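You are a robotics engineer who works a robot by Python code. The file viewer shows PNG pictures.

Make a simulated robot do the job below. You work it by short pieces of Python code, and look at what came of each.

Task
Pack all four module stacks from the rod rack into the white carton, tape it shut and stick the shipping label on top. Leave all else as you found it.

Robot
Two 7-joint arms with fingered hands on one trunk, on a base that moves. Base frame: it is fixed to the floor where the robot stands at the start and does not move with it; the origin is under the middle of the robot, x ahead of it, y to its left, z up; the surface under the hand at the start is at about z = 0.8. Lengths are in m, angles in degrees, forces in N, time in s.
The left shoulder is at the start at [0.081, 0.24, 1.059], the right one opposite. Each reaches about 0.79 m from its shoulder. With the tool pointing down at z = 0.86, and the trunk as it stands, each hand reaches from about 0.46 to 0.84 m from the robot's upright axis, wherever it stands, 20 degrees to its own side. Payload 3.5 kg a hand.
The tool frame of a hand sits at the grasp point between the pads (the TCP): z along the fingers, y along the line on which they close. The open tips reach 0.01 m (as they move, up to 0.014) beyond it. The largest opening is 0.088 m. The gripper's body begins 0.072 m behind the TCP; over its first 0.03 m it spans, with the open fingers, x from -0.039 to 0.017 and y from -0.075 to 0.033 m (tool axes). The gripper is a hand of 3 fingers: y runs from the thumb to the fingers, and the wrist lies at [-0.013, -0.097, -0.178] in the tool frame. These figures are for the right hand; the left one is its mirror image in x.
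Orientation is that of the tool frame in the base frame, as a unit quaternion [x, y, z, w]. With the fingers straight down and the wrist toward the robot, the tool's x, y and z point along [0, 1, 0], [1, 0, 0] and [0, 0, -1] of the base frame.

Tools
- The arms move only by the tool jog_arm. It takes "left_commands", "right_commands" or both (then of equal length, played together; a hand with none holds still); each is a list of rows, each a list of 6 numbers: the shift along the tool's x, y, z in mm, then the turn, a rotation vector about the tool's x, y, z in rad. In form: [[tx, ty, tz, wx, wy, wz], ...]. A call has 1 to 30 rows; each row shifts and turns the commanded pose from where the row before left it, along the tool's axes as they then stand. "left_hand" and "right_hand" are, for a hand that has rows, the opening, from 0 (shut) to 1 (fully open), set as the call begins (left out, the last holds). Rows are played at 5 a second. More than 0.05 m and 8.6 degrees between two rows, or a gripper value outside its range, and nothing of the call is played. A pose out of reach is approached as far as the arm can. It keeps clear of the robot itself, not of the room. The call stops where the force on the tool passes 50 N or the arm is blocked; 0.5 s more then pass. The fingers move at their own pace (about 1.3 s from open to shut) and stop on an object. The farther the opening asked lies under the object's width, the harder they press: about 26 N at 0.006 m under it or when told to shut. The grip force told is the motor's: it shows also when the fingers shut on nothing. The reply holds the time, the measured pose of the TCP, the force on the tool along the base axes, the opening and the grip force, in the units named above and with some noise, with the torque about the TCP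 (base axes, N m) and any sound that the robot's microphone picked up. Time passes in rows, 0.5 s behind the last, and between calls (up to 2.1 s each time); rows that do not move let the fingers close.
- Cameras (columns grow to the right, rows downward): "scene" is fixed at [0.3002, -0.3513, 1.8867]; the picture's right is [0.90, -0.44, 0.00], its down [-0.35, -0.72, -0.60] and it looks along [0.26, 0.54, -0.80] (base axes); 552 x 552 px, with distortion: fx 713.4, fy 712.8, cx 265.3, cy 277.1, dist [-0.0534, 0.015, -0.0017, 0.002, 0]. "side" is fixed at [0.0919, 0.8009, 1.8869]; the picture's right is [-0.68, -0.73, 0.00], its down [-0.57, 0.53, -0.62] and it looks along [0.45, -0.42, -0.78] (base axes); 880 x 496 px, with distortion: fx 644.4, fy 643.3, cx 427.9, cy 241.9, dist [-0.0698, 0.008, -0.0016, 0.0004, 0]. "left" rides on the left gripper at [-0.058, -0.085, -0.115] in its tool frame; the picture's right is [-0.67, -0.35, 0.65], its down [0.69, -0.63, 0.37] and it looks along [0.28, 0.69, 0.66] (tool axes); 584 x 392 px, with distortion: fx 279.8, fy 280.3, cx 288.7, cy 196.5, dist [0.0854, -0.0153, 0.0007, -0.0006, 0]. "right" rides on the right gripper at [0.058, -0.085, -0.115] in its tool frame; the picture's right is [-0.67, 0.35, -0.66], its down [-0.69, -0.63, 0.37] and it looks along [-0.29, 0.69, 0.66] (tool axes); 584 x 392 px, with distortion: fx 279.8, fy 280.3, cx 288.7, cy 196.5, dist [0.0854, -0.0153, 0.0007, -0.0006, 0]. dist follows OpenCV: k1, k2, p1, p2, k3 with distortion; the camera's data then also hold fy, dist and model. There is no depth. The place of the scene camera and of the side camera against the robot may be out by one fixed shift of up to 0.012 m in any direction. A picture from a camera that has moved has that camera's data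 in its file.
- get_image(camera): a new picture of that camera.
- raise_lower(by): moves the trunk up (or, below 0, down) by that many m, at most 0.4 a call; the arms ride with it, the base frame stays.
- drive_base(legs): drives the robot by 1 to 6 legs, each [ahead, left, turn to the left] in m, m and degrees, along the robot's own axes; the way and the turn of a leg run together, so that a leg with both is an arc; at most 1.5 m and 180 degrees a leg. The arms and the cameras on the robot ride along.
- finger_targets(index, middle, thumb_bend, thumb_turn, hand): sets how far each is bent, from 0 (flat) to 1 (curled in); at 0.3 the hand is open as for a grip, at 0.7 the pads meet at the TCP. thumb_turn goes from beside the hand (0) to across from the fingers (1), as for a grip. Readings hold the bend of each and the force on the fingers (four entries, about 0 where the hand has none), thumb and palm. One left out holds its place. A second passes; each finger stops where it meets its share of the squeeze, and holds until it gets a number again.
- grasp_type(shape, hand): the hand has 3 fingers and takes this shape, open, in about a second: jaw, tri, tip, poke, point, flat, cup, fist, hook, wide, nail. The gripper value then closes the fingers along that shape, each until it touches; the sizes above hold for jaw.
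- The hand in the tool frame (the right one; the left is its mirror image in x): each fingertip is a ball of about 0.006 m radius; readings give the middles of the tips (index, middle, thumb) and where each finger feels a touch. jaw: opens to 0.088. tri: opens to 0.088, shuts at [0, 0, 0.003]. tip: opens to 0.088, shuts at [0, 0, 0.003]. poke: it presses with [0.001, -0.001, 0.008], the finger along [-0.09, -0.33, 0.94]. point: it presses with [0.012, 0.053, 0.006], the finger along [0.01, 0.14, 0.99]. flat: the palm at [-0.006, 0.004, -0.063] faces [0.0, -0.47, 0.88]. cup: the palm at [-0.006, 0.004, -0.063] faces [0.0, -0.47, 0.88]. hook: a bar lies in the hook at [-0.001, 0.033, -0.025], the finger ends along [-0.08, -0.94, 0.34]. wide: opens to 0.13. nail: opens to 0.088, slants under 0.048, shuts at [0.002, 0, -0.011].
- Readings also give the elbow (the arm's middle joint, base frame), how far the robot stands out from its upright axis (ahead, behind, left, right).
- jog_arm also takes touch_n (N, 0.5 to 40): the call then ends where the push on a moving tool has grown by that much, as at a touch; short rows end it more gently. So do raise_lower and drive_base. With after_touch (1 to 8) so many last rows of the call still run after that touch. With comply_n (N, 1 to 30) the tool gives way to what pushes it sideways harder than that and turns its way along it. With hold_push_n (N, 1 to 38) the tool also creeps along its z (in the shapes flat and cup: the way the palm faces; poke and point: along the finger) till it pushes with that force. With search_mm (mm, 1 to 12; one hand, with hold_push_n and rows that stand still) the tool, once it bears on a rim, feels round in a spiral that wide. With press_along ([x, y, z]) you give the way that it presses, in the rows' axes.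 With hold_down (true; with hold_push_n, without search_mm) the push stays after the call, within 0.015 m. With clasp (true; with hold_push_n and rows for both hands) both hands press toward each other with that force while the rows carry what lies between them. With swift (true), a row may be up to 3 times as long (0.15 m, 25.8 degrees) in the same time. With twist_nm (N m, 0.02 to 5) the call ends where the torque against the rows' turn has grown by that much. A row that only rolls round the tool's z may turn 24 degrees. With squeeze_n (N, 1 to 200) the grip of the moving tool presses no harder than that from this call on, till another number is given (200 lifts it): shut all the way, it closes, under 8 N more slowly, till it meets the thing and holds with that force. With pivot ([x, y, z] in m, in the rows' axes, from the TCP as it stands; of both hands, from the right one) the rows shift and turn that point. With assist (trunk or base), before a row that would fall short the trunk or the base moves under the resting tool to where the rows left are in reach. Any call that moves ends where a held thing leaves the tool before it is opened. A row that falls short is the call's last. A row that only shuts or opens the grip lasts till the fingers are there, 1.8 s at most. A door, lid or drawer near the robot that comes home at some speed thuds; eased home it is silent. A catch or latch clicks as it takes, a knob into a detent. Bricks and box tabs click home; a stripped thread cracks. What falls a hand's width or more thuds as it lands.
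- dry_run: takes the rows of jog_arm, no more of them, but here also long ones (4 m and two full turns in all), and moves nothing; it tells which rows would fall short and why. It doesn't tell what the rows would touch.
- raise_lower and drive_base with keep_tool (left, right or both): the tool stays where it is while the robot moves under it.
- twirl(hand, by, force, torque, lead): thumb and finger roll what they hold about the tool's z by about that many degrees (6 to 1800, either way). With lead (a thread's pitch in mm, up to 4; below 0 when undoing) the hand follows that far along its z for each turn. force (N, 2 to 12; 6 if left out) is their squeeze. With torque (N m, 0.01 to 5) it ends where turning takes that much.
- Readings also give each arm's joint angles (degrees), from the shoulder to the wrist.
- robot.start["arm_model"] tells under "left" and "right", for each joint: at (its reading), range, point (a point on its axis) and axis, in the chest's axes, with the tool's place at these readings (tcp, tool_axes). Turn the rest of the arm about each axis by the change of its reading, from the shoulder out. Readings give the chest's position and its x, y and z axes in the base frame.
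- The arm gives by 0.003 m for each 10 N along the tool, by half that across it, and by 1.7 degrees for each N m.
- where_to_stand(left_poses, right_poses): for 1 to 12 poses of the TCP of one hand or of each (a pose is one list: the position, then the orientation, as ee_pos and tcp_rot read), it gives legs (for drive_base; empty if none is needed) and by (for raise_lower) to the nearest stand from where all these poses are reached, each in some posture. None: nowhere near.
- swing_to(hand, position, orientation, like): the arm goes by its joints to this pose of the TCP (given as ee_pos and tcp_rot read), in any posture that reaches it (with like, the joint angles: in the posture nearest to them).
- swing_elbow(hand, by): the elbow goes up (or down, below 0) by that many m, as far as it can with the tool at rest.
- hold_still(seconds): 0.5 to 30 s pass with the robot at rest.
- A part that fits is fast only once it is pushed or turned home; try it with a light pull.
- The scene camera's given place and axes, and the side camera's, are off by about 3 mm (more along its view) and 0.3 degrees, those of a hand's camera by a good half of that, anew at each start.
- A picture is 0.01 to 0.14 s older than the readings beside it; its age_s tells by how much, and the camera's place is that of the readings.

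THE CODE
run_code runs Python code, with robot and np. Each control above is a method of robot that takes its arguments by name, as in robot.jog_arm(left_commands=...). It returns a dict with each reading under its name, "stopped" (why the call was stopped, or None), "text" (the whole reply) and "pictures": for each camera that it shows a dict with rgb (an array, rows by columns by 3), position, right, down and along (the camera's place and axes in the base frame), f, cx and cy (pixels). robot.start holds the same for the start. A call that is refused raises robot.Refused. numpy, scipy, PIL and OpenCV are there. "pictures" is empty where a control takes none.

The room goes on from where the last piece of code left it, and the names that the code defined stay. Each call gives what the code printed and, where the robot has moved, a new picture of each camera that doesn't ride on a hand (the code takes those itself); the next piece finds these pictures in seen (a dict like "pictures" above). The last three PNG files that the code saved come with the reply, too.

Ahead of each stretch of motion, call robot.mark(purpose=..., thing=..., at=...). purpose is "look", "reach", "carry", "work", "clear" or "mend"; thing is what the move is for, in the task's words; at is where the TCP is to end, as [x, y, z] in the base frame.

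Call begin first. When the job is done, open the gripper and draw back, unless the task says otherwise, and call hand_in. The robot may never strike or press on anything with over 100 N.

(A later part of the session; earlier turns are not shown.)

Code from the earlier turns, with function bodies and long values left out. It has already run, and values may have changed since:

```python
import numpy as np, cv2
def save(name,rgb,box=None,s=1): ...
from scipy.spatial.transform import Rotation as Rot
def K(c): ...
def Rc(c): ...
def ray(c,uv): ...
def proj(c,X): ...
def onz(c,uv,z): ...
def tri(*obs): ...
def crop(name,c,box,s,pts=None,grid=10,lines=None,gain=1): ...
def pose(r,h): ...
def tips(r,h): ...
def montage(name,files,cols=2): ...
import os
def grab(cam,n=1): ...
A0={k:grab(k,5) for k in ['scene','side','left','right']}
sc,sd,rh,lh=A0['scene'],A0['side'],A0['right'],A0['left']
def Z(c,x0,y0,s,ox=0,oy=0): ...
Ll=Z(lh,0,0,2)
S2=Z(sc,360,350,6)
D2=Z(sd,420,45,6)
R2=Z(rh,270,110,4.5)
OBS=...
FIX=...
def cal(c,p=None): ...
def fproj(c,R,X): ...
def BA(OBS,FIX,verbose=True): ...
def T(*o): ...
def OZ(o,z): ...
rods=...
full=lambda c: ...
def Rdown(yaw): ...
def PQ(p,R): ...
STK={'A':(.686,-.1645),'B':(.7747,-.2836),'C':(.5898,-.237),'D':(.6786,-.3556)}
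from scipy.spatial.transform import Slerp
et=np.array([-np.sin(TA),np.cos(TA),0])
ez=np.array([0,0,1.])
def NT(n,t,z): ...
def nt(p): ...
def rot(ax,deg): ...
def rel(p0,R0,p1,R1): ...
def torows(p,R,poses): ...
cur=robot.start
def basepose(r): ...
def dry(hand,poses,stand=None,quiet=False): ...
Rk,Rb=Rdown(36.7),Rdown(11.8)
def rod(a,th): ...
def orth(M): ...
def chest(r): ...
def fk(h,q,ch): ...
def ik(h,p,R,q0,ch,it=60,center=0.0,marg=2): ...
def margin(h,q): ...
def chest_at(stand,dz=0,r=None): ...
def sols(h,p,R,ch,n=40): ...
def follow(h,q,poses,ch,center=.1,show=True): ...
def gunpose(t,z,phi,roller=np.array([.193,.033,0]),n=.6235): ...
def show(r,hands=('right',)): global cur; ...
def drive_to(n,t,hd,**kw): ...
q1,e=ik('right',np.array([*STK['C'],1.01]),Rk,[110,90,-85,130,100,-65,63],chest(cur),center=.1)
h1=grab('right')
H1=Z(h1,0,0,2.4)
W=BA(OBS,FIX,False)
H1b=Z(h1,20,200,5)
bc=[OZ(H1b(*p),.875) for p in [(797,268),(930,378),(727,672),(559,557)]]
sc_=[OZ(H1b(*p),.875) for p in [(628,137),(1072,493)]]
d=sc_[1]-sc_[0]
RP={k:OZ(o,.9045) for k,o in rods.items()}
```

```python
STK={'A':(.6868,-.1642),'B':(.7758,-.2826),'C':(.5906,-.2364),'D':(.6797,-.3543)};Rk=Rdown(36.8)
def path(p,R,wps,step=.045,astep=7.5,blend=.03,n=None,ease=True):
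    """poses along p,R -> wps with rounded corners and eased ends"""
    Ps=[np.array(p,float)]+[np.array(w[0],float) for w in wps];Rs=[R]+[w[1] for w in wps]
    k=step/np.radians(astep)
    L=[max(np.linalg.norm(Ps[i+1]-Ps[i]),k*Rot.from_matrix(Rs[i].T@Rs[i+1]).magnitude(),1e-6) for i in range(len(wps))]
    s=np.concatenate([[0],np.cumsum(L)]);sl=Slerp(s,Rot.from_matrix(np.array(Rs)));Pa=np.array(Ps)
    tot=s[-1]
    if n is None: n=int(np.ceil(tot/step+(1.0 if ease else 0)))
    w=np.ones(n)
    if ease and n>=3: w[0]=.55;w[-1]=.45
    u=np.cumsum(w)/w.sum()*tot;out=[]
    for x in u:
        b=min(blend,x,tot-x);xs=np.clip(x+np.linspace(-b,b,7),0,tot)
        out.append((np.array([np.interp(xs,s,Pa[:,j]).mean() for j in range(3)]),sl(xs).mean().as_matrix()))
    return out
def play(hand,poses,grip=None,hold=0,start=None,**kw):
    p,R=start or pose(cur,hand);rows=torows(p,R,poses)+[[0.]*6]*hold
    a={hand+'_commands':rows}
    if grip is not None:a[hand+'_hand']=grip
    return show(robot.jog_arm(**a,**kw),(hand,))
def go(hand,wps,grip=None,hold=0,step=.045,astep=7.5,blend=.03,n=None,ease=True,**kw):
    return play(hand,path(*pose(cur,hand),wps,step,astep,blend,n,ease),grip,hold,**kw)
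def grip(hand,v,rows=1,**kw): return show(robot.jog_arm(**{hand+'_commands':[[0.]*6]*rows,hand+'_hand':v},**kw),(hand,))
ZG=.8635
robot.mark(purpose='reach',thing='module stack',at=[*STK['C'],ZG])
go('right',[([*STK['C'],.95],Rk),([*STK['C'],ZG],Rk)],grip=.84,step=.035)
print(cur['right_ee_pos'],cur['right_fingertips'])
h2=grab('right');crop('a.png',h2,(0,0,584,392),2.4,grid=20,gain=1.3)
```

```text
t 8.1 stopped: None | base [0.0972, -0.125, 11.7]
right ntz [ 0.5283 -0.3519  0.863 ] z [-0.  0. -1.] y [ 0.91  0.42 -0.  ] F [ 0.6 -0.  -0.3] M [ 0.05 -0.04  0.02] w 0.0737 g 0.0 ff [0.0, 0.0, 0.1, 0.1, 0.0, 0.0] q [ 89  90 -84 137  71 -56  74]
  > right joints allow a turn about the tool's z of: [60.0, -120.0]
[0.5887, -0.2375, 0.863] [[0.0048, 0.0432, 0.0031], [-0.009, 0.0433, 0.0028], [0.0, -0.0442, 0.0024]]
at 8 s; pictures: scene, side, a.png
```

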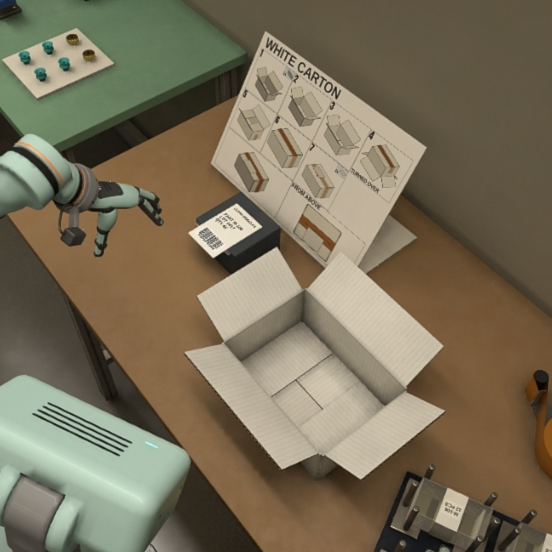

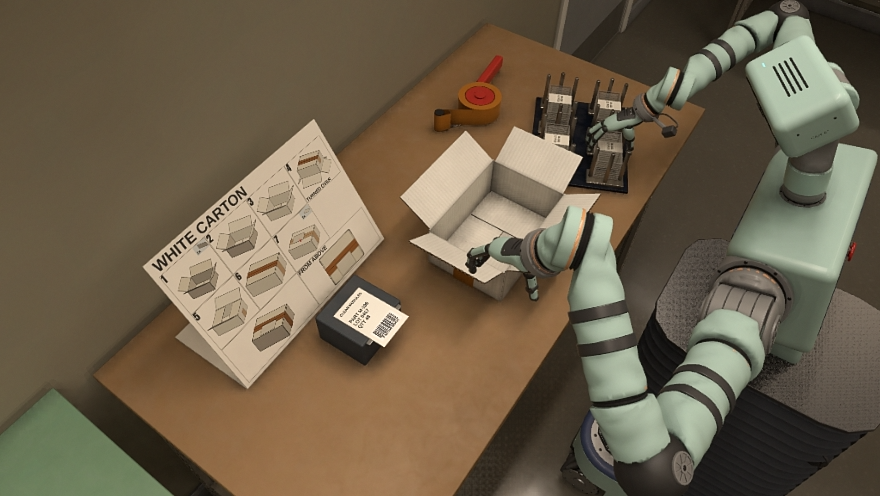

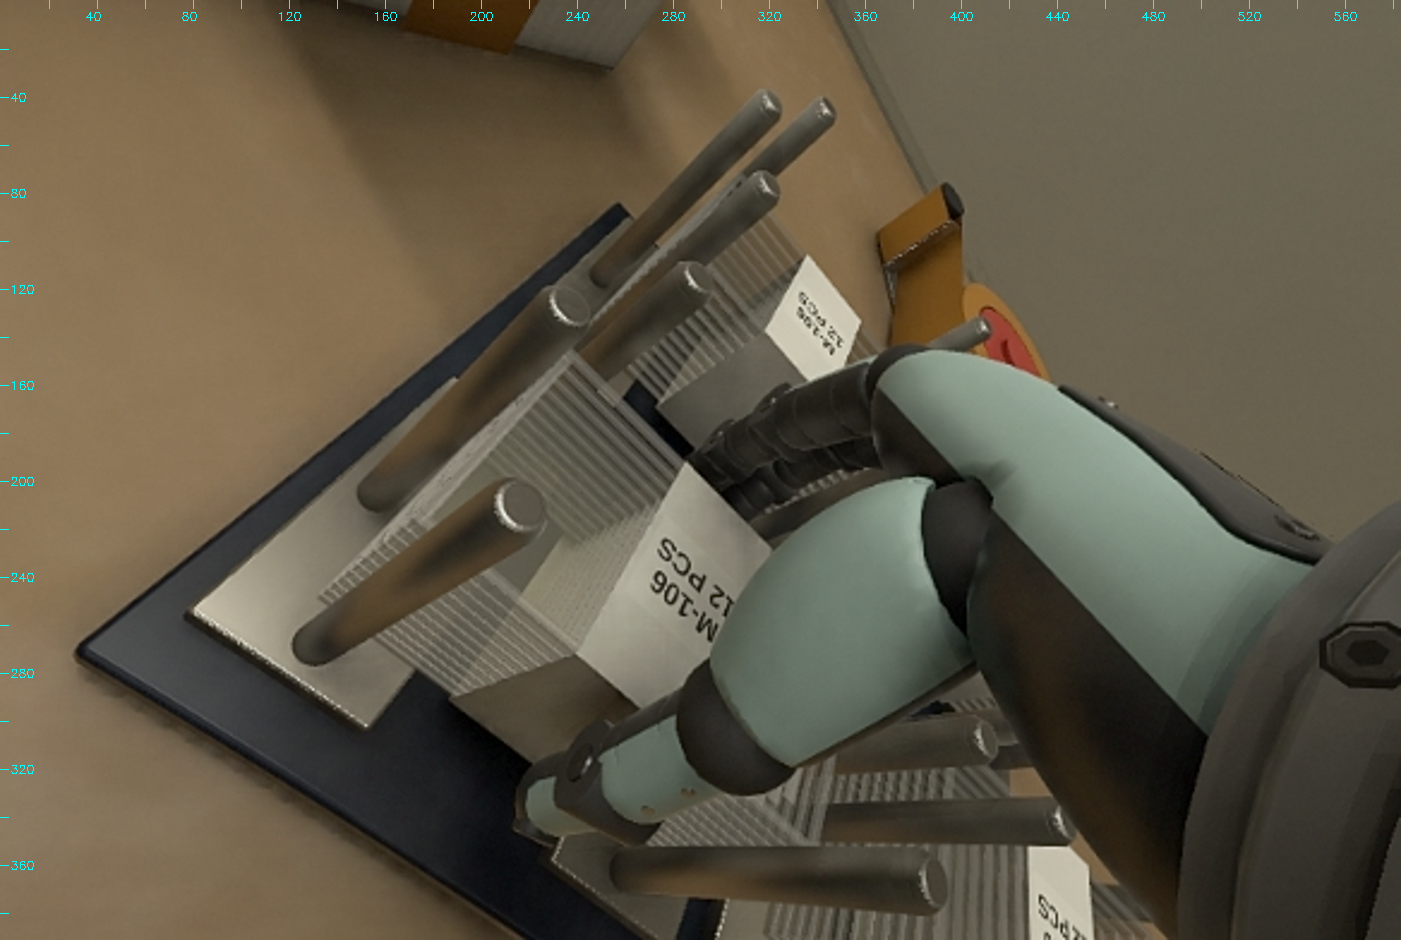

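```python
H2=Z(h2,0,0,2.4)
print('LN top',T(H2(577,655),H1b(559,557)),'LF top',T(H2(686,461),H1b(797,268)),'LN bot',T(H2(449,699),H1b(463,597)),'pad',T(H2(368,728),H1b(333,640)),'rod',T(H2(519,505),H1(239,690)))
for c,r_ in ((rh,robot.start),(h2,cur)):
    p,R=pose(r_,'right');print(R.T@(c['position']-p),(Rc(c)@R).round(4).tolist())
print(h1['position'],h2['position'])
robot.mark(purpose='carry',thing='module stack',at=list(NT(.59,.045,.848)))
r=grip('right',0,squeeze_n=16)
print(cur['right_ee_pos'],cur['right_fingertips'])
```

```text
LN top (array([ 0.5595, -0.2404,  0.8741]), [0.0, 0.0]) LF top (array([ 0.6034, -0.2072,  0.8744]), [0.0001, 0.0001]) LN bot (array([ 0.5605, -0.2405,  0.8188]), [0.0006, 0.0006]) pad (array([ 0.5426, -0.2399,  0.82  ]), [0.0003, 0.0003]) rod (array([ 0.5363, -0.2199,  0.906 ]), [0.0001, 0.0001])
[ 0.0582 -0.0848 -0.1164] [[-0.6675, 0.3507, -0.6569], [-0.6875, -0.6291, 0.3627], [-0.286, 0.6937, 0.6611]]
[ 0.0581 -0.083  -0.1169] [[-0.6701, 0.3483, -0.6555], [-0.6856, -0.6288, 0.3669], [-0.2844, 0.6952, 0.6601]]
[ 0.4866 -0.2408  1.1255] [ 0.488  -0.2402  0.9804]
t 9.7 stopped: None | base [0.0972, -0.125, 11.7]
right ntz [ 0.529  -0.3523  0.8617] z [-0.  0. -1.] y [ 0.91  0.42 -0.  ] F [ 0.8  0.4 -0.5] M [0.04 0.02 0.02] w 0.0495 g 15.8 ff [9.4, 5.4, 0.0, 0.0, 14.9, 0.0] q [ 89  90 -84 137  71 -56  74]
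  > left_mean force: [0.13, 0.08, -0.05]
  > right_mean force: [-0.12, -0.2, -0.24]
  > right_touch: [[0.0048, 0.0279, 0.0035], [-0.0093, 0.0278, 0.0024], [-0.0004, -0.0281, 0.0031]]
  > right joints allow a turn about the tool's z of: [60.0, -120.0]
[0.5894, -0.2377, 0.8617] [[0.0048, 0.031, 0.0032], [-0.009, 0.0325, 0.0029], [-0.0003, -0.0315, 0.0033]]
at 10 s; pictures: scene, side
```

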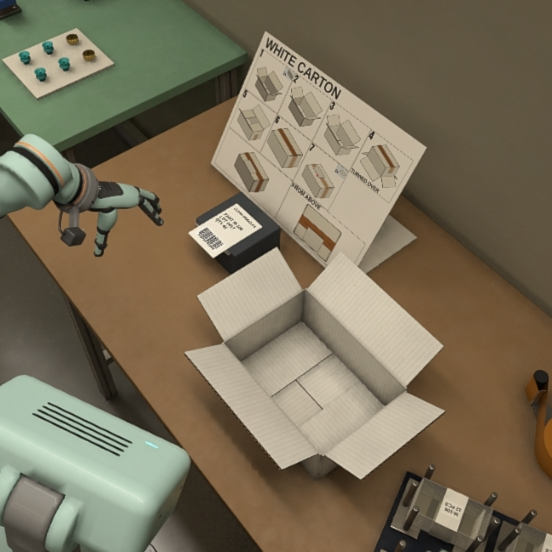

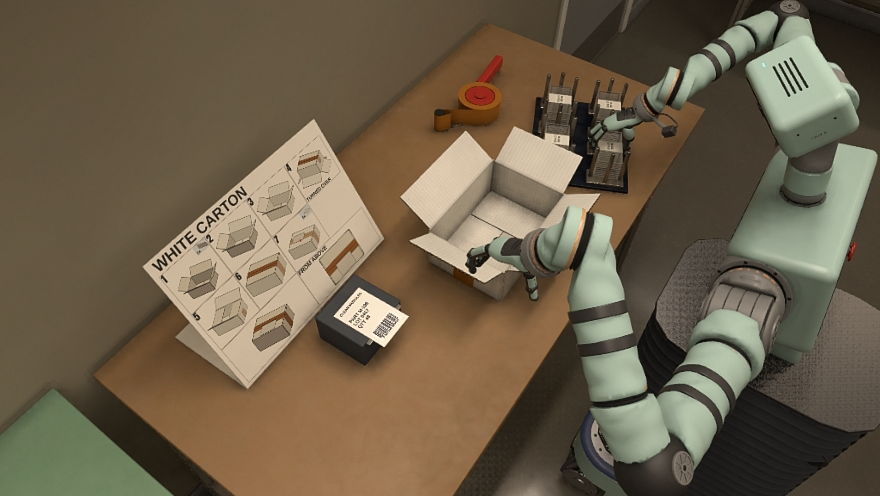

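```python
Rb=Rdown(11.75)
def lift_carry(n,t,z=.985,R1=None):
    p,R=pose(cur,'right');R1=Rb if R1 is None else R1
    up=[(p+[0,0,d],R) for d in (.008,.025,.05,.075,.1)]
    q=up[-1][0];tg=NT(n,t,z);mid=q+(tg-q)*.12;mid[2]=1.018;m2=tg-.07*et;m2[2]=1.018
    rest=path(q,R,[(mid,R),(m2,R1),(tg,R1)],step=.043,blend=.035)
    return play('right',up+rest,start=(p,R))
r=lift_carry(.595,.042)
h3=grab('right');sc3=grab('scene');sd3=grab('side');l3=grab('left')
crop('a.png',h3,(0,0,584,392),2.4,grid=20,gain=1.3)
crop('b.png',l3,(292,0,584,260),4,grid=20,gain=1.3)
crop('t1.png',sc3,(200,270,360,430),5,gain=1.3);crop('t2.png',sd3,(420,130,580,290),5,gain=1.3);montage('c.png',['t1.png','t2.png']);os.remove('t1.png');os.remove('t2.png')
```

```text
t 14.0 stopped: None | base [0.0972, -0.125, 11.7]
right ntz [0.595  0.0459 0.9865] z [-0.   -0.01 -1.  ] y [ 1.  0. -0.] F [ 0.1  0.5 -1.1] M [-0.01  0.01 -0.01] w 0.0472 g 15.6 ff [9.8, 5.8, 0.0, 0.1, 15.6, 0.0] q [128   9 -83  67 107 -99 118]
  > right_touch: [[0.0044, 0.0265, 0.0035], [-0.01, 0.0282, 0.0027], [-0.0002, -0.0281, 0.0022]]
  > right joints allow a turn about the tool's z of: [0.0, -110.0]
at 14 s; pictures: scene, side, a.png, b.png, c.png
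```

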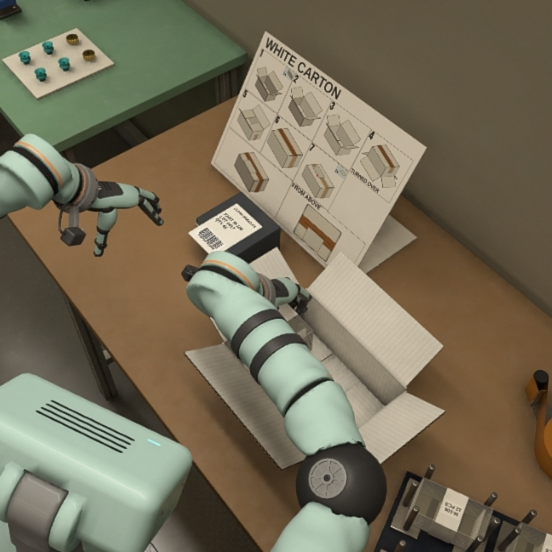

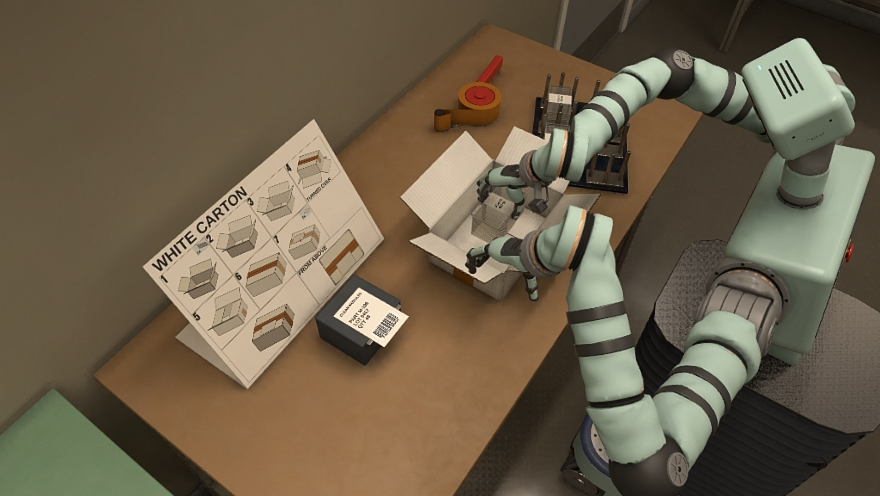

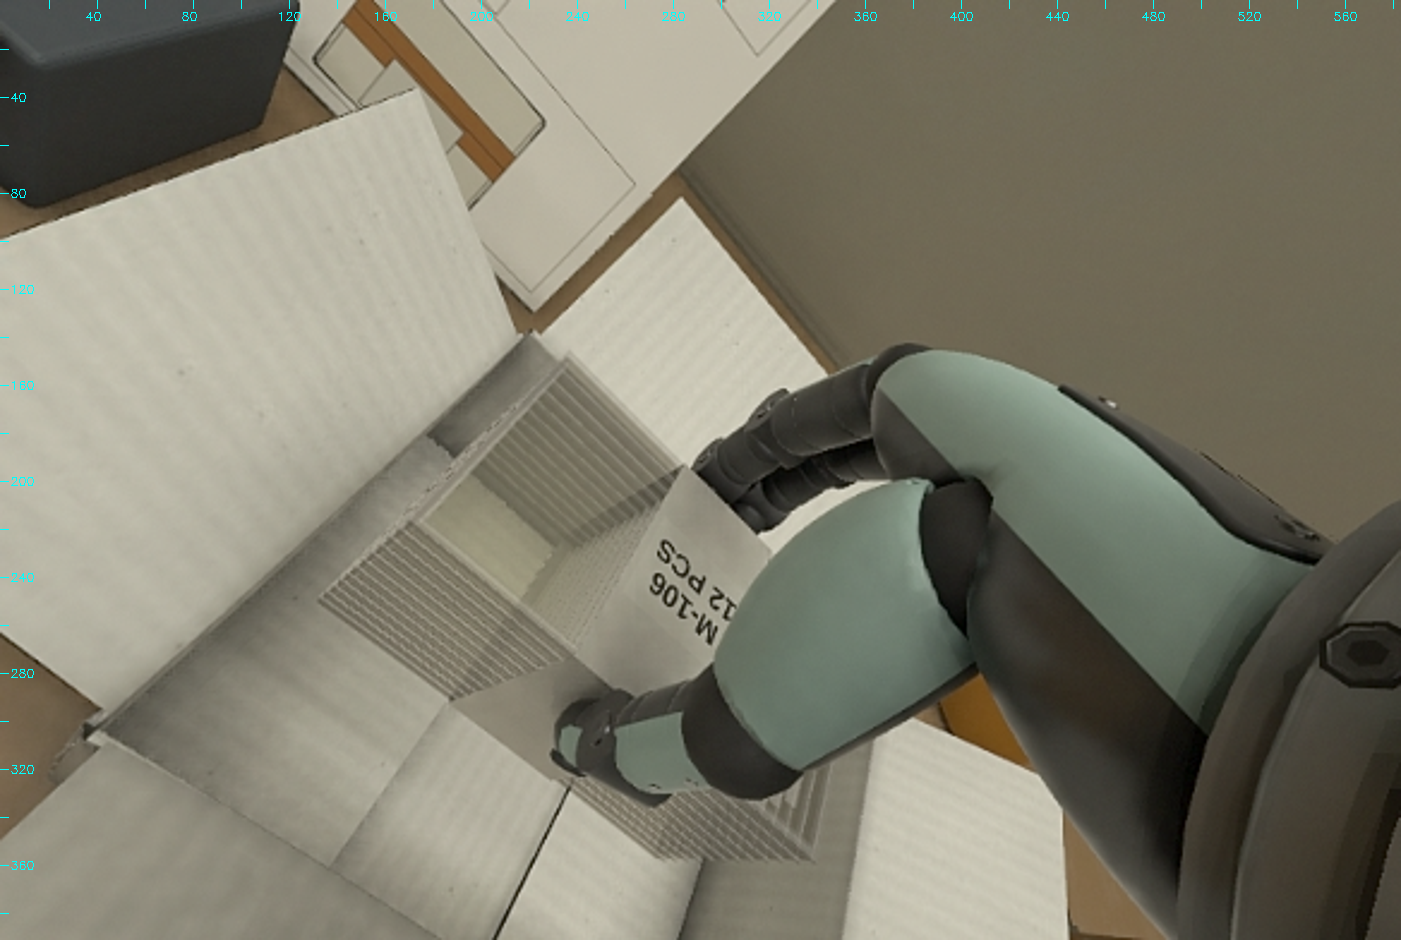

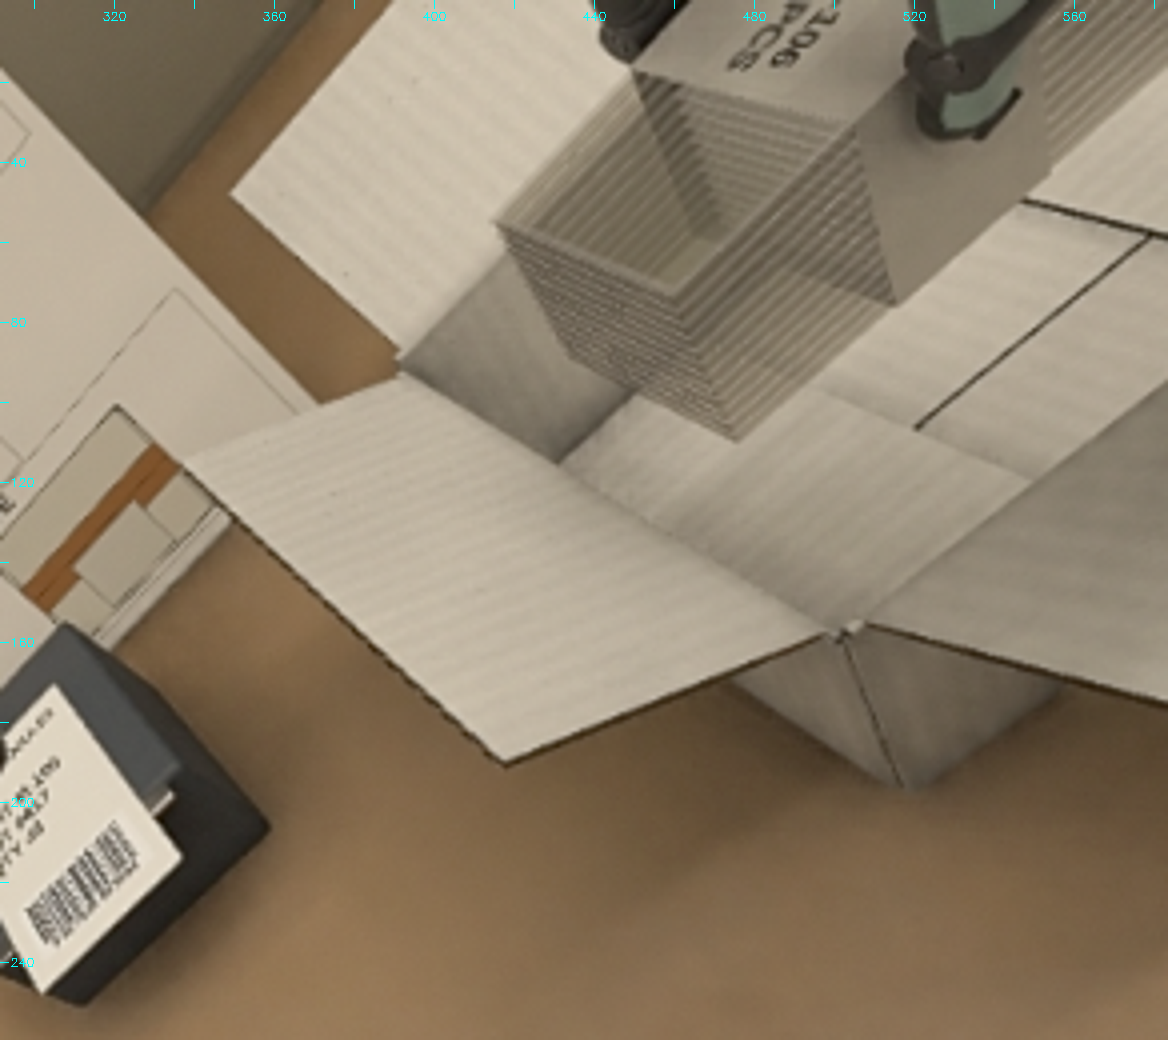

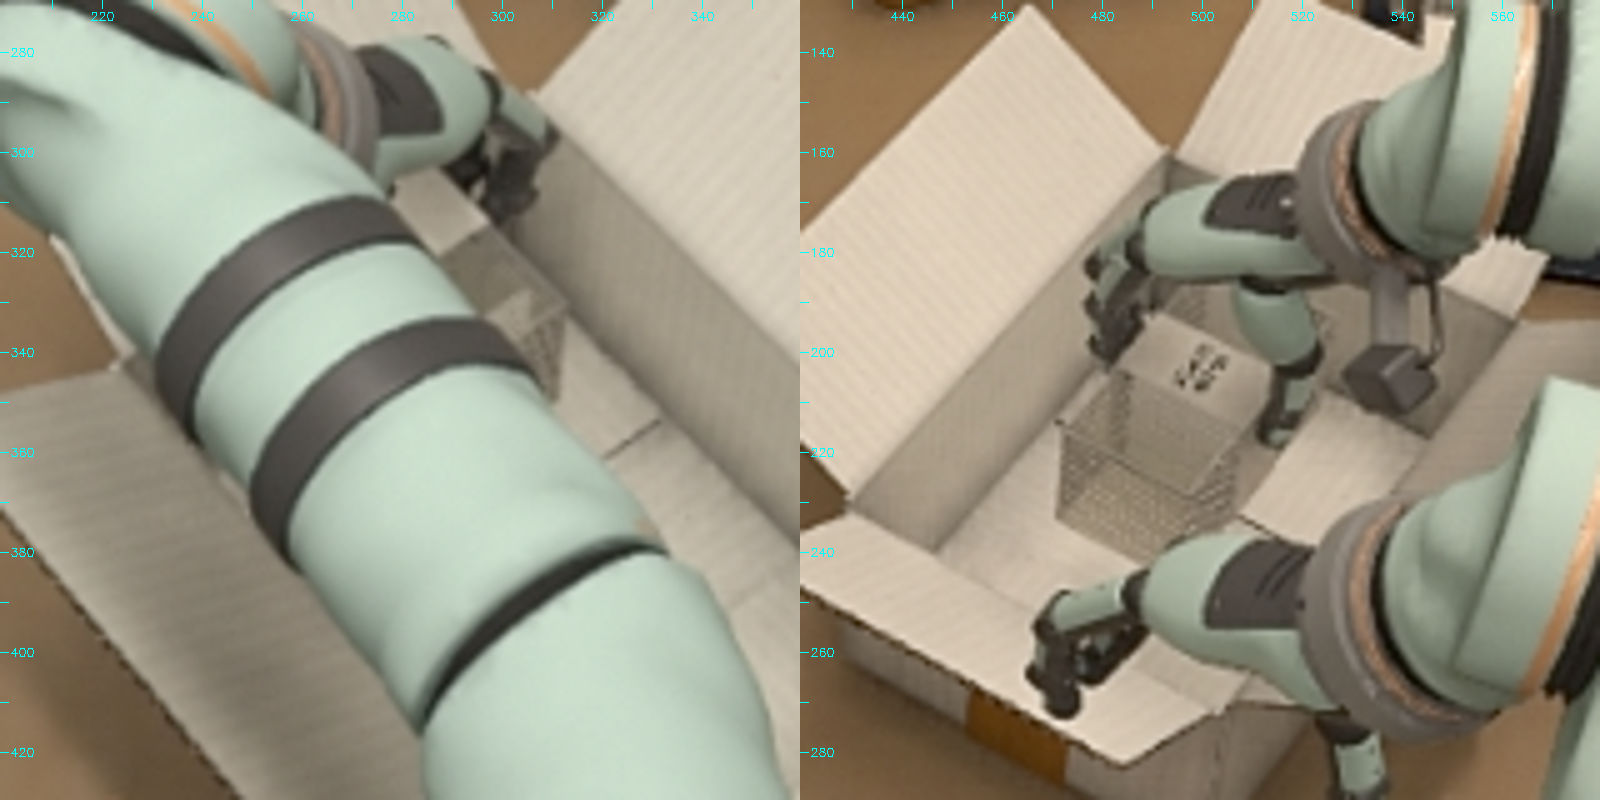

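```python
def campose(c):
    """noise-free TCP pose from a hand camera's data"""
    h=c['name'];p0,R0=pose(robot.start,h);c0=A0[h]
    R=Rc(c).T@CAMR[h];return np.array(c['position'])-R@CAMP[h],R
CAMR={h:Rc(A0[h])@pose(robot.start,h)[1] for h in('left','right')}
CAMP={h:pose(robot.start,h)[1].T@(A0[h]['position']-pose(robot.start,h)[0]) for h in('left','right')}
p3,R3=campose(h3);print(nt(p3),nt(campose(h2)[0]),nt(campose(h1)[0]),nt(np.array([*STK['C'],0])))
def onplane(o,p,nrm):
    a,d=ray(cal(o[0]),o[1]);return a+d*((p-a)@nrm)/(d@nrm)
Sx=Z(sc3,200,270,5);Dx=Z(sd3,420,130,5,800,0);Lx=Z(l3,292,0,4);H3=Z(h3,0,0,2.4)
for n,o,x in [('midPIP',Sx(556,135),-.010),('midDIP',Sx(538,200),-.009),('midPIP',Dx(1085,265),-.010),('idxPIP',Dx(1083,305),.008),('thIP',Dx(1312,400),0),('thMCP',Dx(1323,355),0),('thenar',Dx(1315,320),0),('thtip',Dx(1292,437),0),('thtipL',Lx(1020,95),0),('thIPL',Lx(1000,50),0)]:
    print(n,R3.T@(onplane(o,p3+R3[:,0]*x,R3[:,0])-p3))
for n,o in dict(topNL=(H3(415,520),Lx(676,293)),topFL=(H3(568,351),Lx(496,221)),botNL=(H3(318,601),Lx(738,442)),cam=(Dx(1390,378),Sx(-50,20))).items():
    X,e=T(*o);print(n,R3.T@(X-p3),e)
print('corner NL',nt(T(H3(103,731),Ll(1003,220))[0]),'FL',nt(T(H3(528,340),Lx(402,365),Dx(851,500))[0]))
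print('walls',nt(OZ(H3(250,812),.9035)),nt(OZ(H3(330,515),.9035)),nt(OZ(H3(862,830),.9035)),nt(OZ(Lx(450,308),.9035)),nt(OZ(Lx(1000,508),.9035)))
```

```text
[0.5967 0.0469 0.9872] [ 0.5301 -0.3509  0.8636] [ 0.5298 -0.3511  1.0097] [ 0.5304 -0.3513  0.    ]
midPIP [-0.01    0.0574 -0.0223]
midDIP [-0.009   0.0533  0.0096]
midPIP [-0.01    0.0567 -0.0245]
idxPIP [ 0.008   0.0462 -0.0251]
thIP [-0.     -0.0459 -0.0258]
thMCP [-0.     -0.047  -0.0507]
thenar [ 0.     -0.0417 -0.0656]
thtip [-0.     -0.0408 -0.0018]
thtipL [ 0.     -0.0434 -0.004 ]
thIPL [ 0.     -0.0405 -0.0133]
topNL [ 0.051  -0.0277 -0.0101] [0.0003, 0.0003]
topFL [ 0.0523  0.0238 -0.0117] [0.0002, 0.0002]
botNL [ 0.0502 -0.0267  0.0439] [0.0002, 0.0002]
cam [ 0.0639 -0.0983 -0.13  ] [0.0014, 0.0014]
corner NL [0.54   0.1071 0.8995] FL [0.7088 0.108  0.9039]
walls [0.5407 0.0731 0.9035] [0.6043 0.1093 0.9035] [ 0.6458 -0.1296  0.9035] [0.7126 0.0866 0.9035] [0.5389 0.0714 0.9035]
at 14 s; pictures: none, as the robot has not moved
```

```python
def tp(hand):
    c=grab(hand);return campose(c)
def go(hand,wps,grip=None,hold=0,step=.045,astep=7.5,blend=.03,n=None,ease=True,**kw):
    s=tp(hand);return play(hand,path(*s,wps,step,astep,blend,n,ease),grip,hold,start=s,**kw)
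go('right',[(NT(.5925,.0455,.95),Rb),(NT(.5915,.0455,.859),Rb)],step=.03)
print(nt(tp('right')[0]))
r=go('right',[(NT(.5915,.0455,.845),Rb)],n=5,ease=False,touch_n=2.5)
h4=grab('right');print(nt(campose(h4)[0]));crop('a.png',h4,(0,0,584,392),2,grid=20,gain=1.3)
```

```text
t 16.3 stopped: None | base [0.0972, -0.125, 11.7]
right ntz [0.5927 0.0425 0.8608] z [-0. -0. -1.] y [ 1.  0. -0.] F [-0.1 -0.5 -1.6] M [-0.   -0.01  0.03] w 0.0474 g 16.2 ff [9.8, 5.8, 0.1, 0.1, 15.6, 0.0] q [117   5 -91  71  93 -90 124]
  > right_touch: [[0.004, 0.0282, 0.0029], [-0.0099, 0.0282, 0.0026], [0.0002, -0.0276, 0.0023]]
  > right joints allow a turn about the tool's z of: [10.0, -120.0]
[0.595  0.0439 0.8604]
t 17.7 stopped: stopped in row 5 (right hand): the force on the tool changed by as much as was asked; the commanded pose now lies on the row's line, as far along as the tool got | base [0.0972, -0.125, 11.7]
right ntz [0.5887 0.0426 0.8506] z [-0. -0. -1.] y [ 1.  0. -0.] F [0.2 0.2 0.8] M [-0.   -0.02  0.  ] w 0.0472 g 16.0 ff [10.3, 5.5, 0.1, 0.1, 15.8, 0.0] q [116   4 -92  71  92 -90 125]
  > right_touch: [[0.005, 0.0281, 0.0031], [-0.0096, 0.0279, 0.0033], [0.0008, -0.0281, 0.002]]
  > right joints allow a turn about the tool's z of: [10.0, -120.0]
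  > stopped in row 5 (right hand): the force on the tool changed by as much as was asked; the commanded pose now lies on the row's line, as far along as the tool got
[0.5913 0.0452 0.8498]
at 18 s; pictures: scene, side, a.png
```

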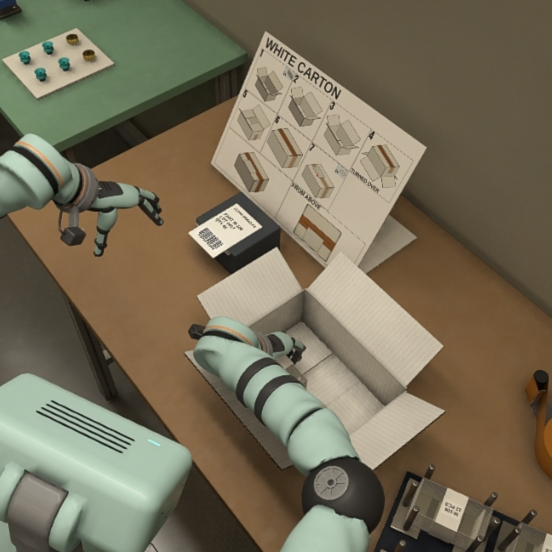

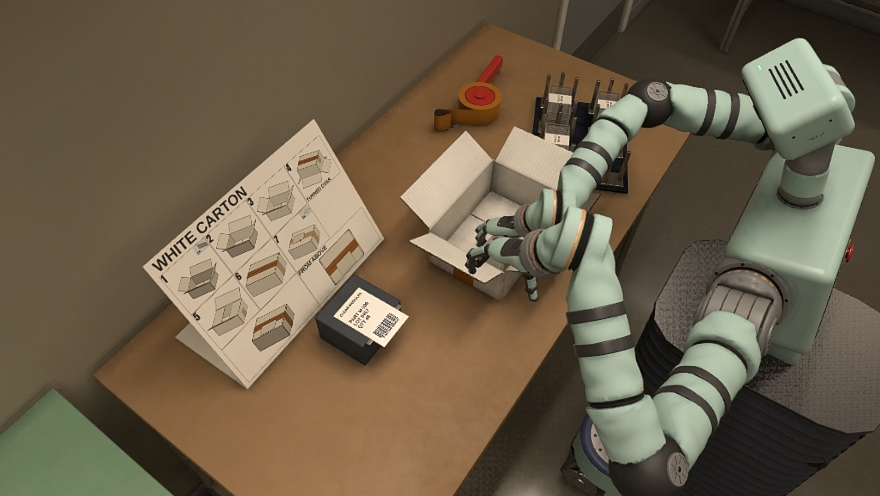

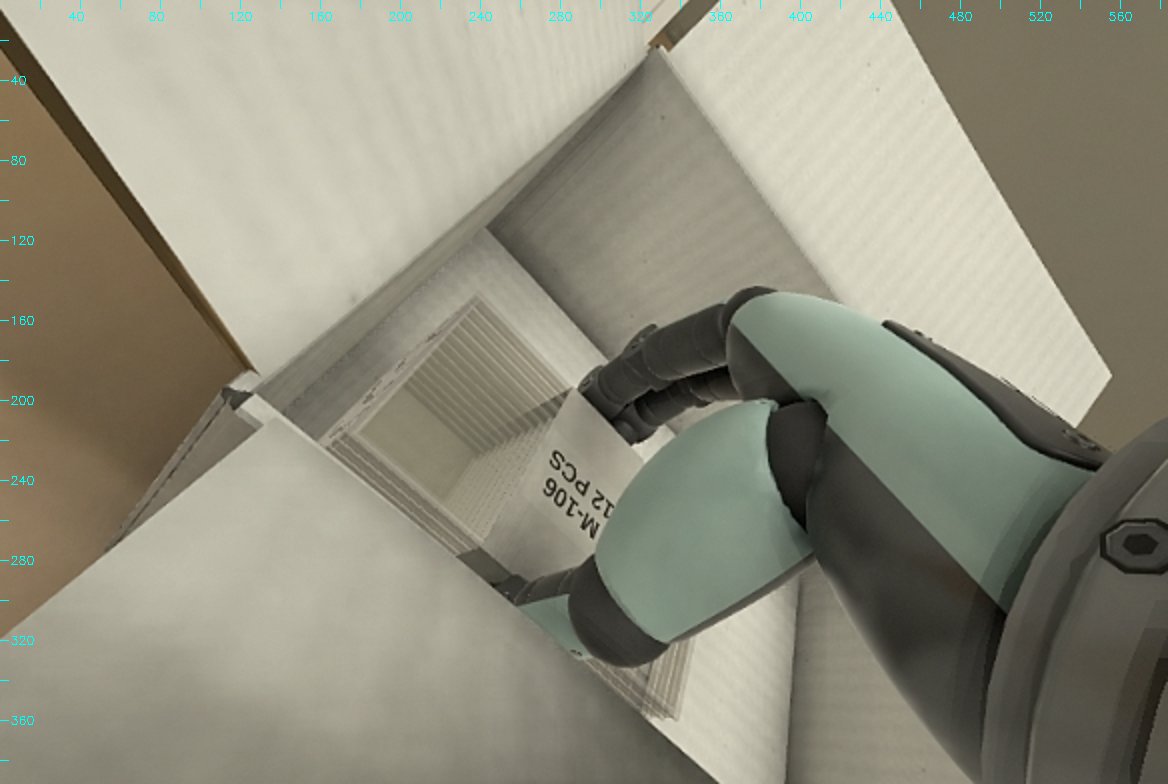

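```python
def release_to(k,op=.69):
    s=tp('right');p,R=s
    robot.mark(purpose='clear',thing='module stack',at=[float(p[0]),float(p[1]),.93])
    up=[(p,R),(p,R)]+[(p+[0,0,d],R) for d in (.008,.03,.06)]
    tg=np.array([*STK[k],.95]);q=up[-1][0]
    a=q.copy();a[2]=.995;b=tg+.05*et;b[2]=.995
    rest=path(q,R,[(a,R),(b,Rk),(tg,Rk)],step=.045,blend=.04)
    play('right',up+rest,grip=op,start=s)
    robot.mark(purpose='reach',thing='module stack',at=[*STK[k],ZG])
release_to('D')
h5=grab('right');crop('a.png',h5,(0,0,584,392),2.4,grid=20,gain=1.3,pts=[np.array([*STK['D'],.874])+a*.027*Rk[:,1]+b*.052*Rk[:,0] for a in(-1,1) for b in(-1,1)],) if 0 else None
c5=cal(h5);crop('a.png',c5,(0,0,584,392),2.4,grid=20,gain=1.3,pts=[np.array([*STK['D'],.874])+a*.027*Rk[:,1]+b*.052*Rk[:,0] for a in(-1,1) for b in(-1,1)])
print(campose(h5)[0])
```

```text
t 24.0 stopped: None | base [0.0972, -0.125, 11.7]
right ntz [ 0.5896 -0.4855  0.9545] z [-0. -0. -1.] y [ 0.91  0.42 -0.  ] F [ 0.5 -0.   0.7] M [-0.   -0.02  0.02] w 0.0605 g 0.0 ff [0.1, 0.0, 0.0, 0.0, 0.1, 0.0] q [ 84 104 -67 114 115 -57  23]
  > right joints allow a turn about the tool's z of: [100.0, -70.0]
[ 0.6779 -0.3556  0.9531]
at 24 s; pictures: scene, side, a.png
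```

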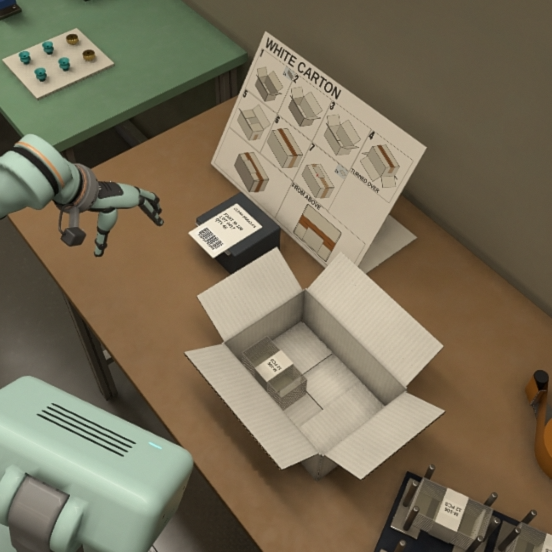

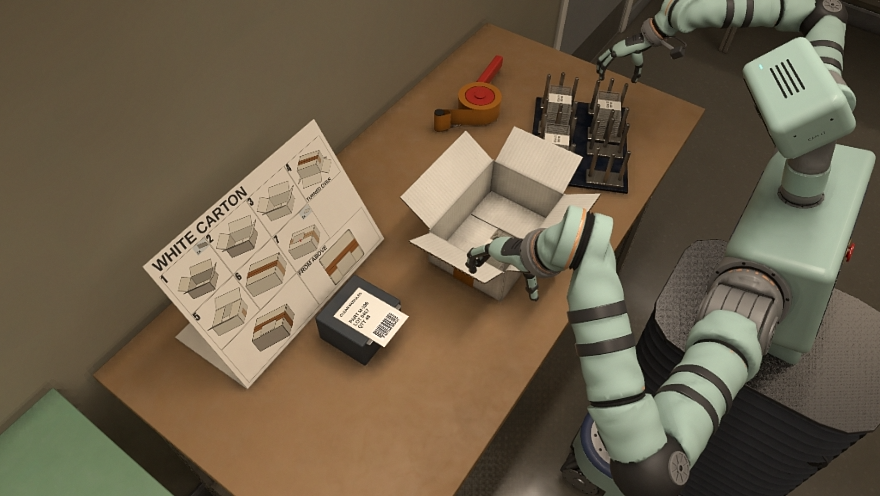

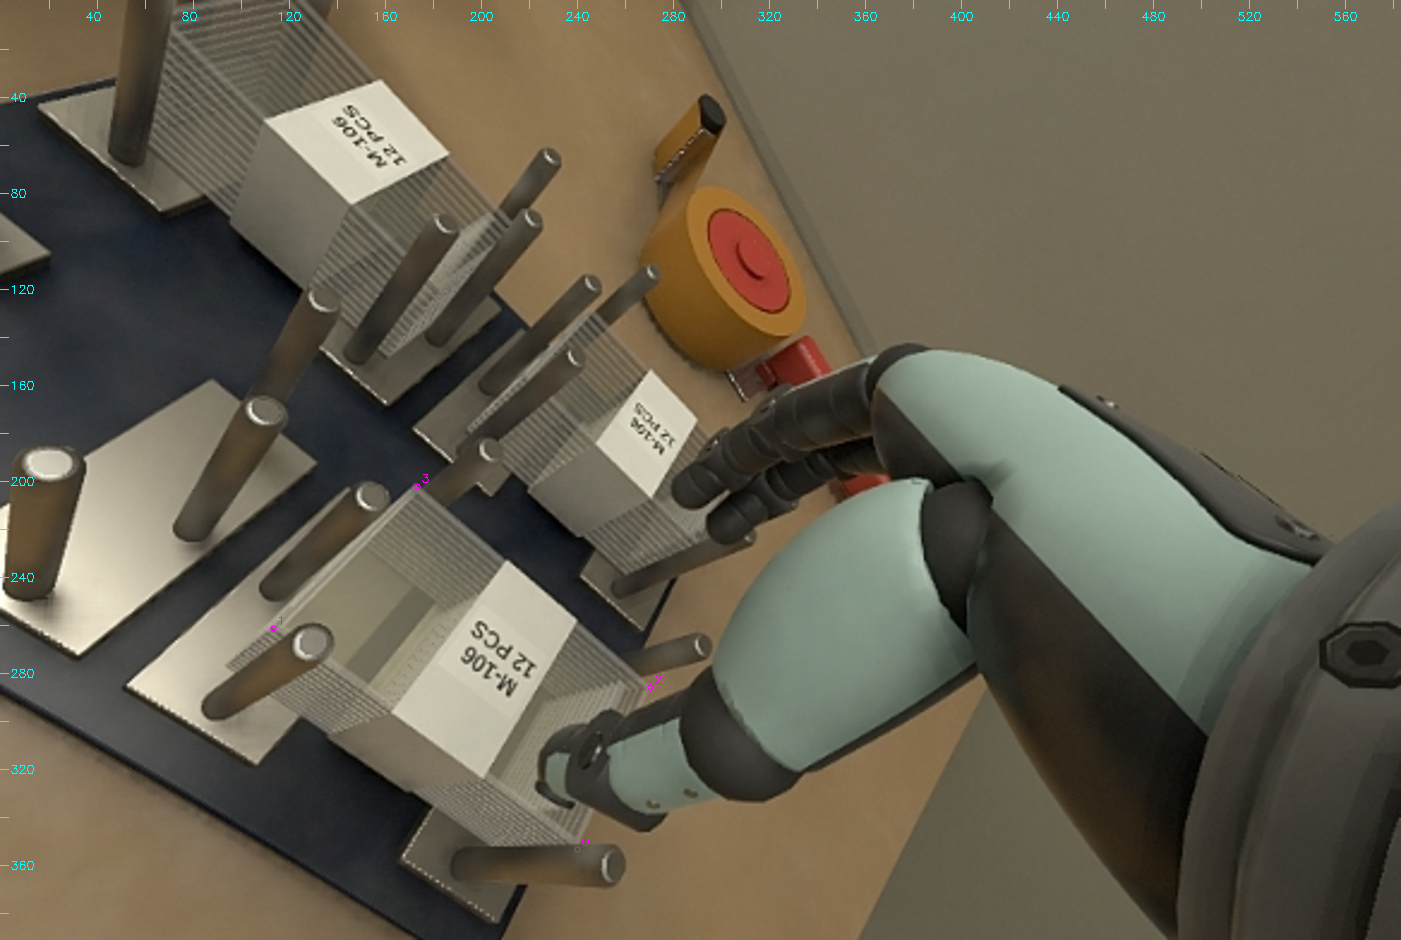

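```python
def lift_carry(n,t,z=.95,R1=None):
    p,R=tp('right');R1=Rb if R1 is None else R1
    up=[(p+[0,0,d],R) for d in (.008,.025,.05,.075,.1)]
    q=up[-1][0];tg=NT(n,t,z);mid=q+(tg-q)*.12;mid[2]=1.022;m2=tg.copy();m2[2]=1.022
    rest=path(q,R,[(mid,R),(m2,R1),(tg,R1)],step=.043,blend=.035)
    return play('right',up+rest,start=(p,R))
def take(k):
    go('right',[([*STK[k],ZG],Rk)],grip=.84,step=.03)
    p,R=tp('right');print('at',p,'want',STK[k])
    r=grip('right',0,squeeze_n=16)
    assert .044<r['right_gripper_width']<.056
take('D')
robot.mark(purpose='carry',thing='module stack',at=list(NT(.5915,-.068,.85)))
lift_carry(.5925,-.068,.945)
h6=grab('right');p6,R6=campose(h6);print(nt(p6))
box=[p6+R6@[a*.052-.0007,b*.027-.002,z] for a in(-1,1) for b in(-1,1) for z in(-.0105,.0435)]
crop('a.png',cal(h6),(0,0,584,392),2,grid=20,gain=1.3,pts=box)
```

```text
t 25.1 stopped: None | base [0.0972, -0.125, 11.7]
right ntz [ 0.5964 -0.4857  0.8629] z [-0. -0. -1.] y [ 0.91  0.42 -0.  ] F [-0.7  0.2 -0.1] M [ 0.02 -0.05  0.01] w 0.0733 g 0.1 ff [0.0, 0.1, 0.0, 0.0, 0.0, 0.1] q [ 74  99 -71 114  99 -42  24]
  > right joints allow a turn about the tool's z of: [100.0, -90.0]
at [ 0.683  -0.3547  0.8626] want (0.6797, -0.3543)
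t 26.8 stopped: None | base [0.0972, -0.125, 11.7]
right ntz [ 0.5962 -0.4863  0.8626] z [-0. -0. -1.] y [ 0.91  0.42 -0.  ] F [-0.6  0.1  0.1] M [ 0.03 -0.03 -0.03] w 0.049 g 16.1 ff [9.2, 5.7, 0.0, 0.1, 15.2, 0.0] q [ 74  99 -71 114  99 -42  24]
  > left_mean force: [-0.1, -0.1, 0.06]
  > right_mean force: [-0.37, -0.4, 0.11]
  > right_touch: [[0.0049, 0.0257, 0.0029], [-0.0098, 0.0263, 0.003], [-0.0007, -0.0286, 0.0017]]
  > right joints allow a turn about the tool's z of: [100.0, -90.0]
t 31.2 stopped: None | base [0.0972, -0.125, 11.7]
right ntz [ 0.5885 -0.0677  0.9458] z [ 0. -0. -1.] y [1.   0.02 0.  ] F [-0.6 -0.6 -1.6] M [-0.01  0.03  0.03] w 0.0479 g 16.4 ff [9.2, 6.2, 0.0, 0.0, 15.4, 0.0] q [122  30 -87  99 100 -97 127]
  > right_touch: [[0.005, 0.0259, 0.0029], [-0.0087, 0.0262, 0.0034], [0.0009, -0.0287, 0.0034]]
  > right joints allow a turn about the tool's z of: [50.0, -150.0]
[ 0.5903 -0.0654  0.9444]
at 31 s; pictures: scene, side, a.png
```

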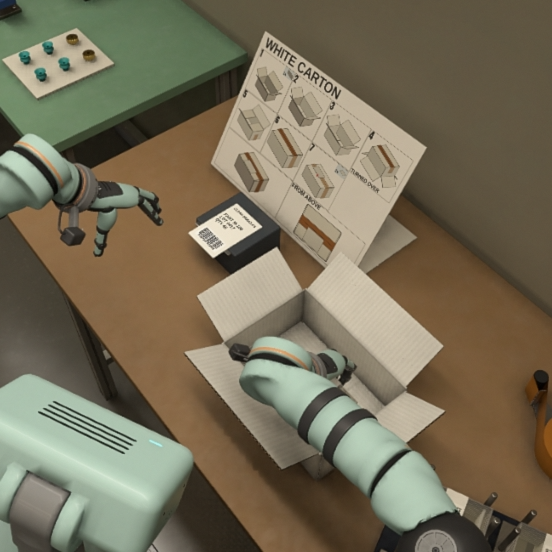

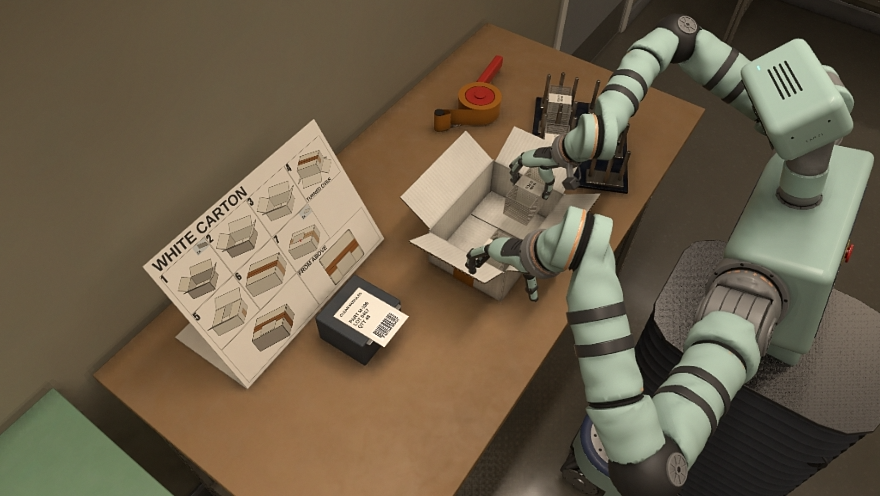

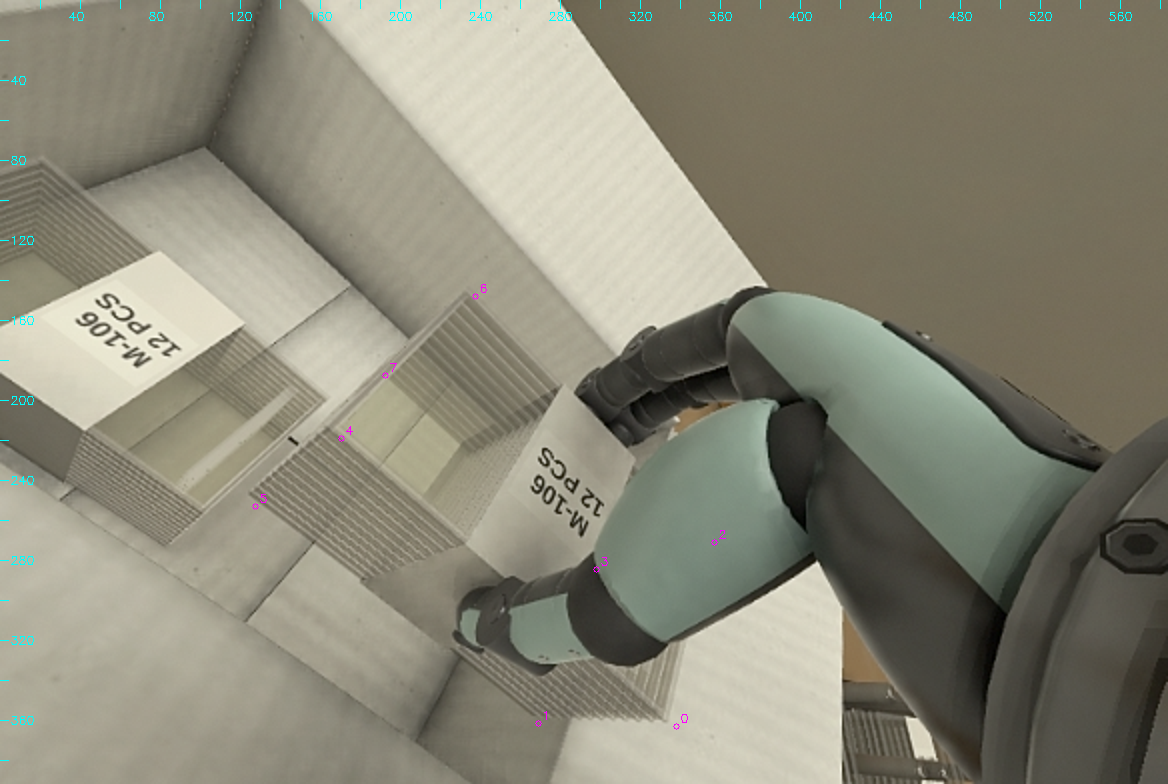

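```python
go('right',[(NT(.5905,-.0685,.858),Rb)],step=.03)
print(nt(tp('right')[0]))
r=go('right',[(NT(.5915,-.0695,.846),Rb)],n=4,ease=False,touch_n=2.5)
p,R=tp('right');print(nt(p))
assert p[2]<.854
release_to('A')
h7=grab('right');crop('a.png',cal(h7),(0,0,584,392),2.4,grid=20,gain=1.3,pts=[np.array([*STK[k],.874])+a*.027*Rk[:,1]+b*.052*Rk[:,0] for k in 'AB' for a in(-1,1) for b in(-1,1)])
print(campose(h7)[0])
```

```text
t 33.0 stopped: None | base [0.0972, -0.125, 11.7]
right ntz [ 0.5882 -0.0711  0.8582] z [-0.01 -0.   -1.  ] y [ 1.   -0.   -0.01] F [ 0.4 -0.8 -0.9] M [-0.01  0.02  0.  ] w 0.0466 g 15.7 ff [9.3, 6.7, 0.1, 0.1, 16.3, 0.0] q [114  26 -92  99  88 -93 133]
  > right_touch: [[0.0036, 0.025, 0.003], [-0.0091, 0.0259, 0.0028], [-0.0004, -0.0294, 0.0019]]
  > right joints allow a turn about the tool's z of: [50.0, -170.0]
[ 0.5898 -0.072   0.8572]
t 34.3 stopped: stopped in row 4 (right hand): the force on the tool changed by as much as was asked; the commanded pose now lies on the row's line, as far along as the tool got | base [0.0972, -0.125, 11.7]
right ntz [ 0.588  -0.0717  0.8513] z [-0.01 -0.   -1.  ] y [ 1.   -0.   -0.01] F [0.2 0.4 0.3] M [ 0.   -0.04  0.  ] w 0.0465 g 16.3 ff [9.5, 6.6, 0.1, 0.0, 16.3, 0.0] q [113  26 -92  99  88 -93 133]
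  > right_touch: [[0.0043, 0.0265, 0.0035], [-0.0085, 0.0261, 0.0037], [0.0003, -0.0284, 0.0018]]
  > right joints allow a turn about the tool's z of: [50.0, -170.0]
  > stopped in row 4 (right hand): the force on the tool changed by as much as was asked; the commanded pose now lies on the row's line, as far along as the tool got
[ 0.5882 -0.07    0.8501]
t 38.4 stopped: None | base [0.0972, -0.125, 11.7]
right ntz [ 0.6399 -0.3015  0.9532] z [ 0. -0. -1.] y [ 0.9   0.43 -0.  ] F [ 0.4 -0.1  0.5] M [ 0.01 -0.   -0.01] w 0.0596 g 0.0 ff [0.0, 0.0, 0.0, 0.0, 0.0, 0.0] q [ 96  73 -69 111  97 -73  61]
  > right joints allow a turn about the tool's z of: [120.0, -100.0]
[ 0.6896 -0.165   0.9535]
at 38 s; pictures: scene, side, a.png
```

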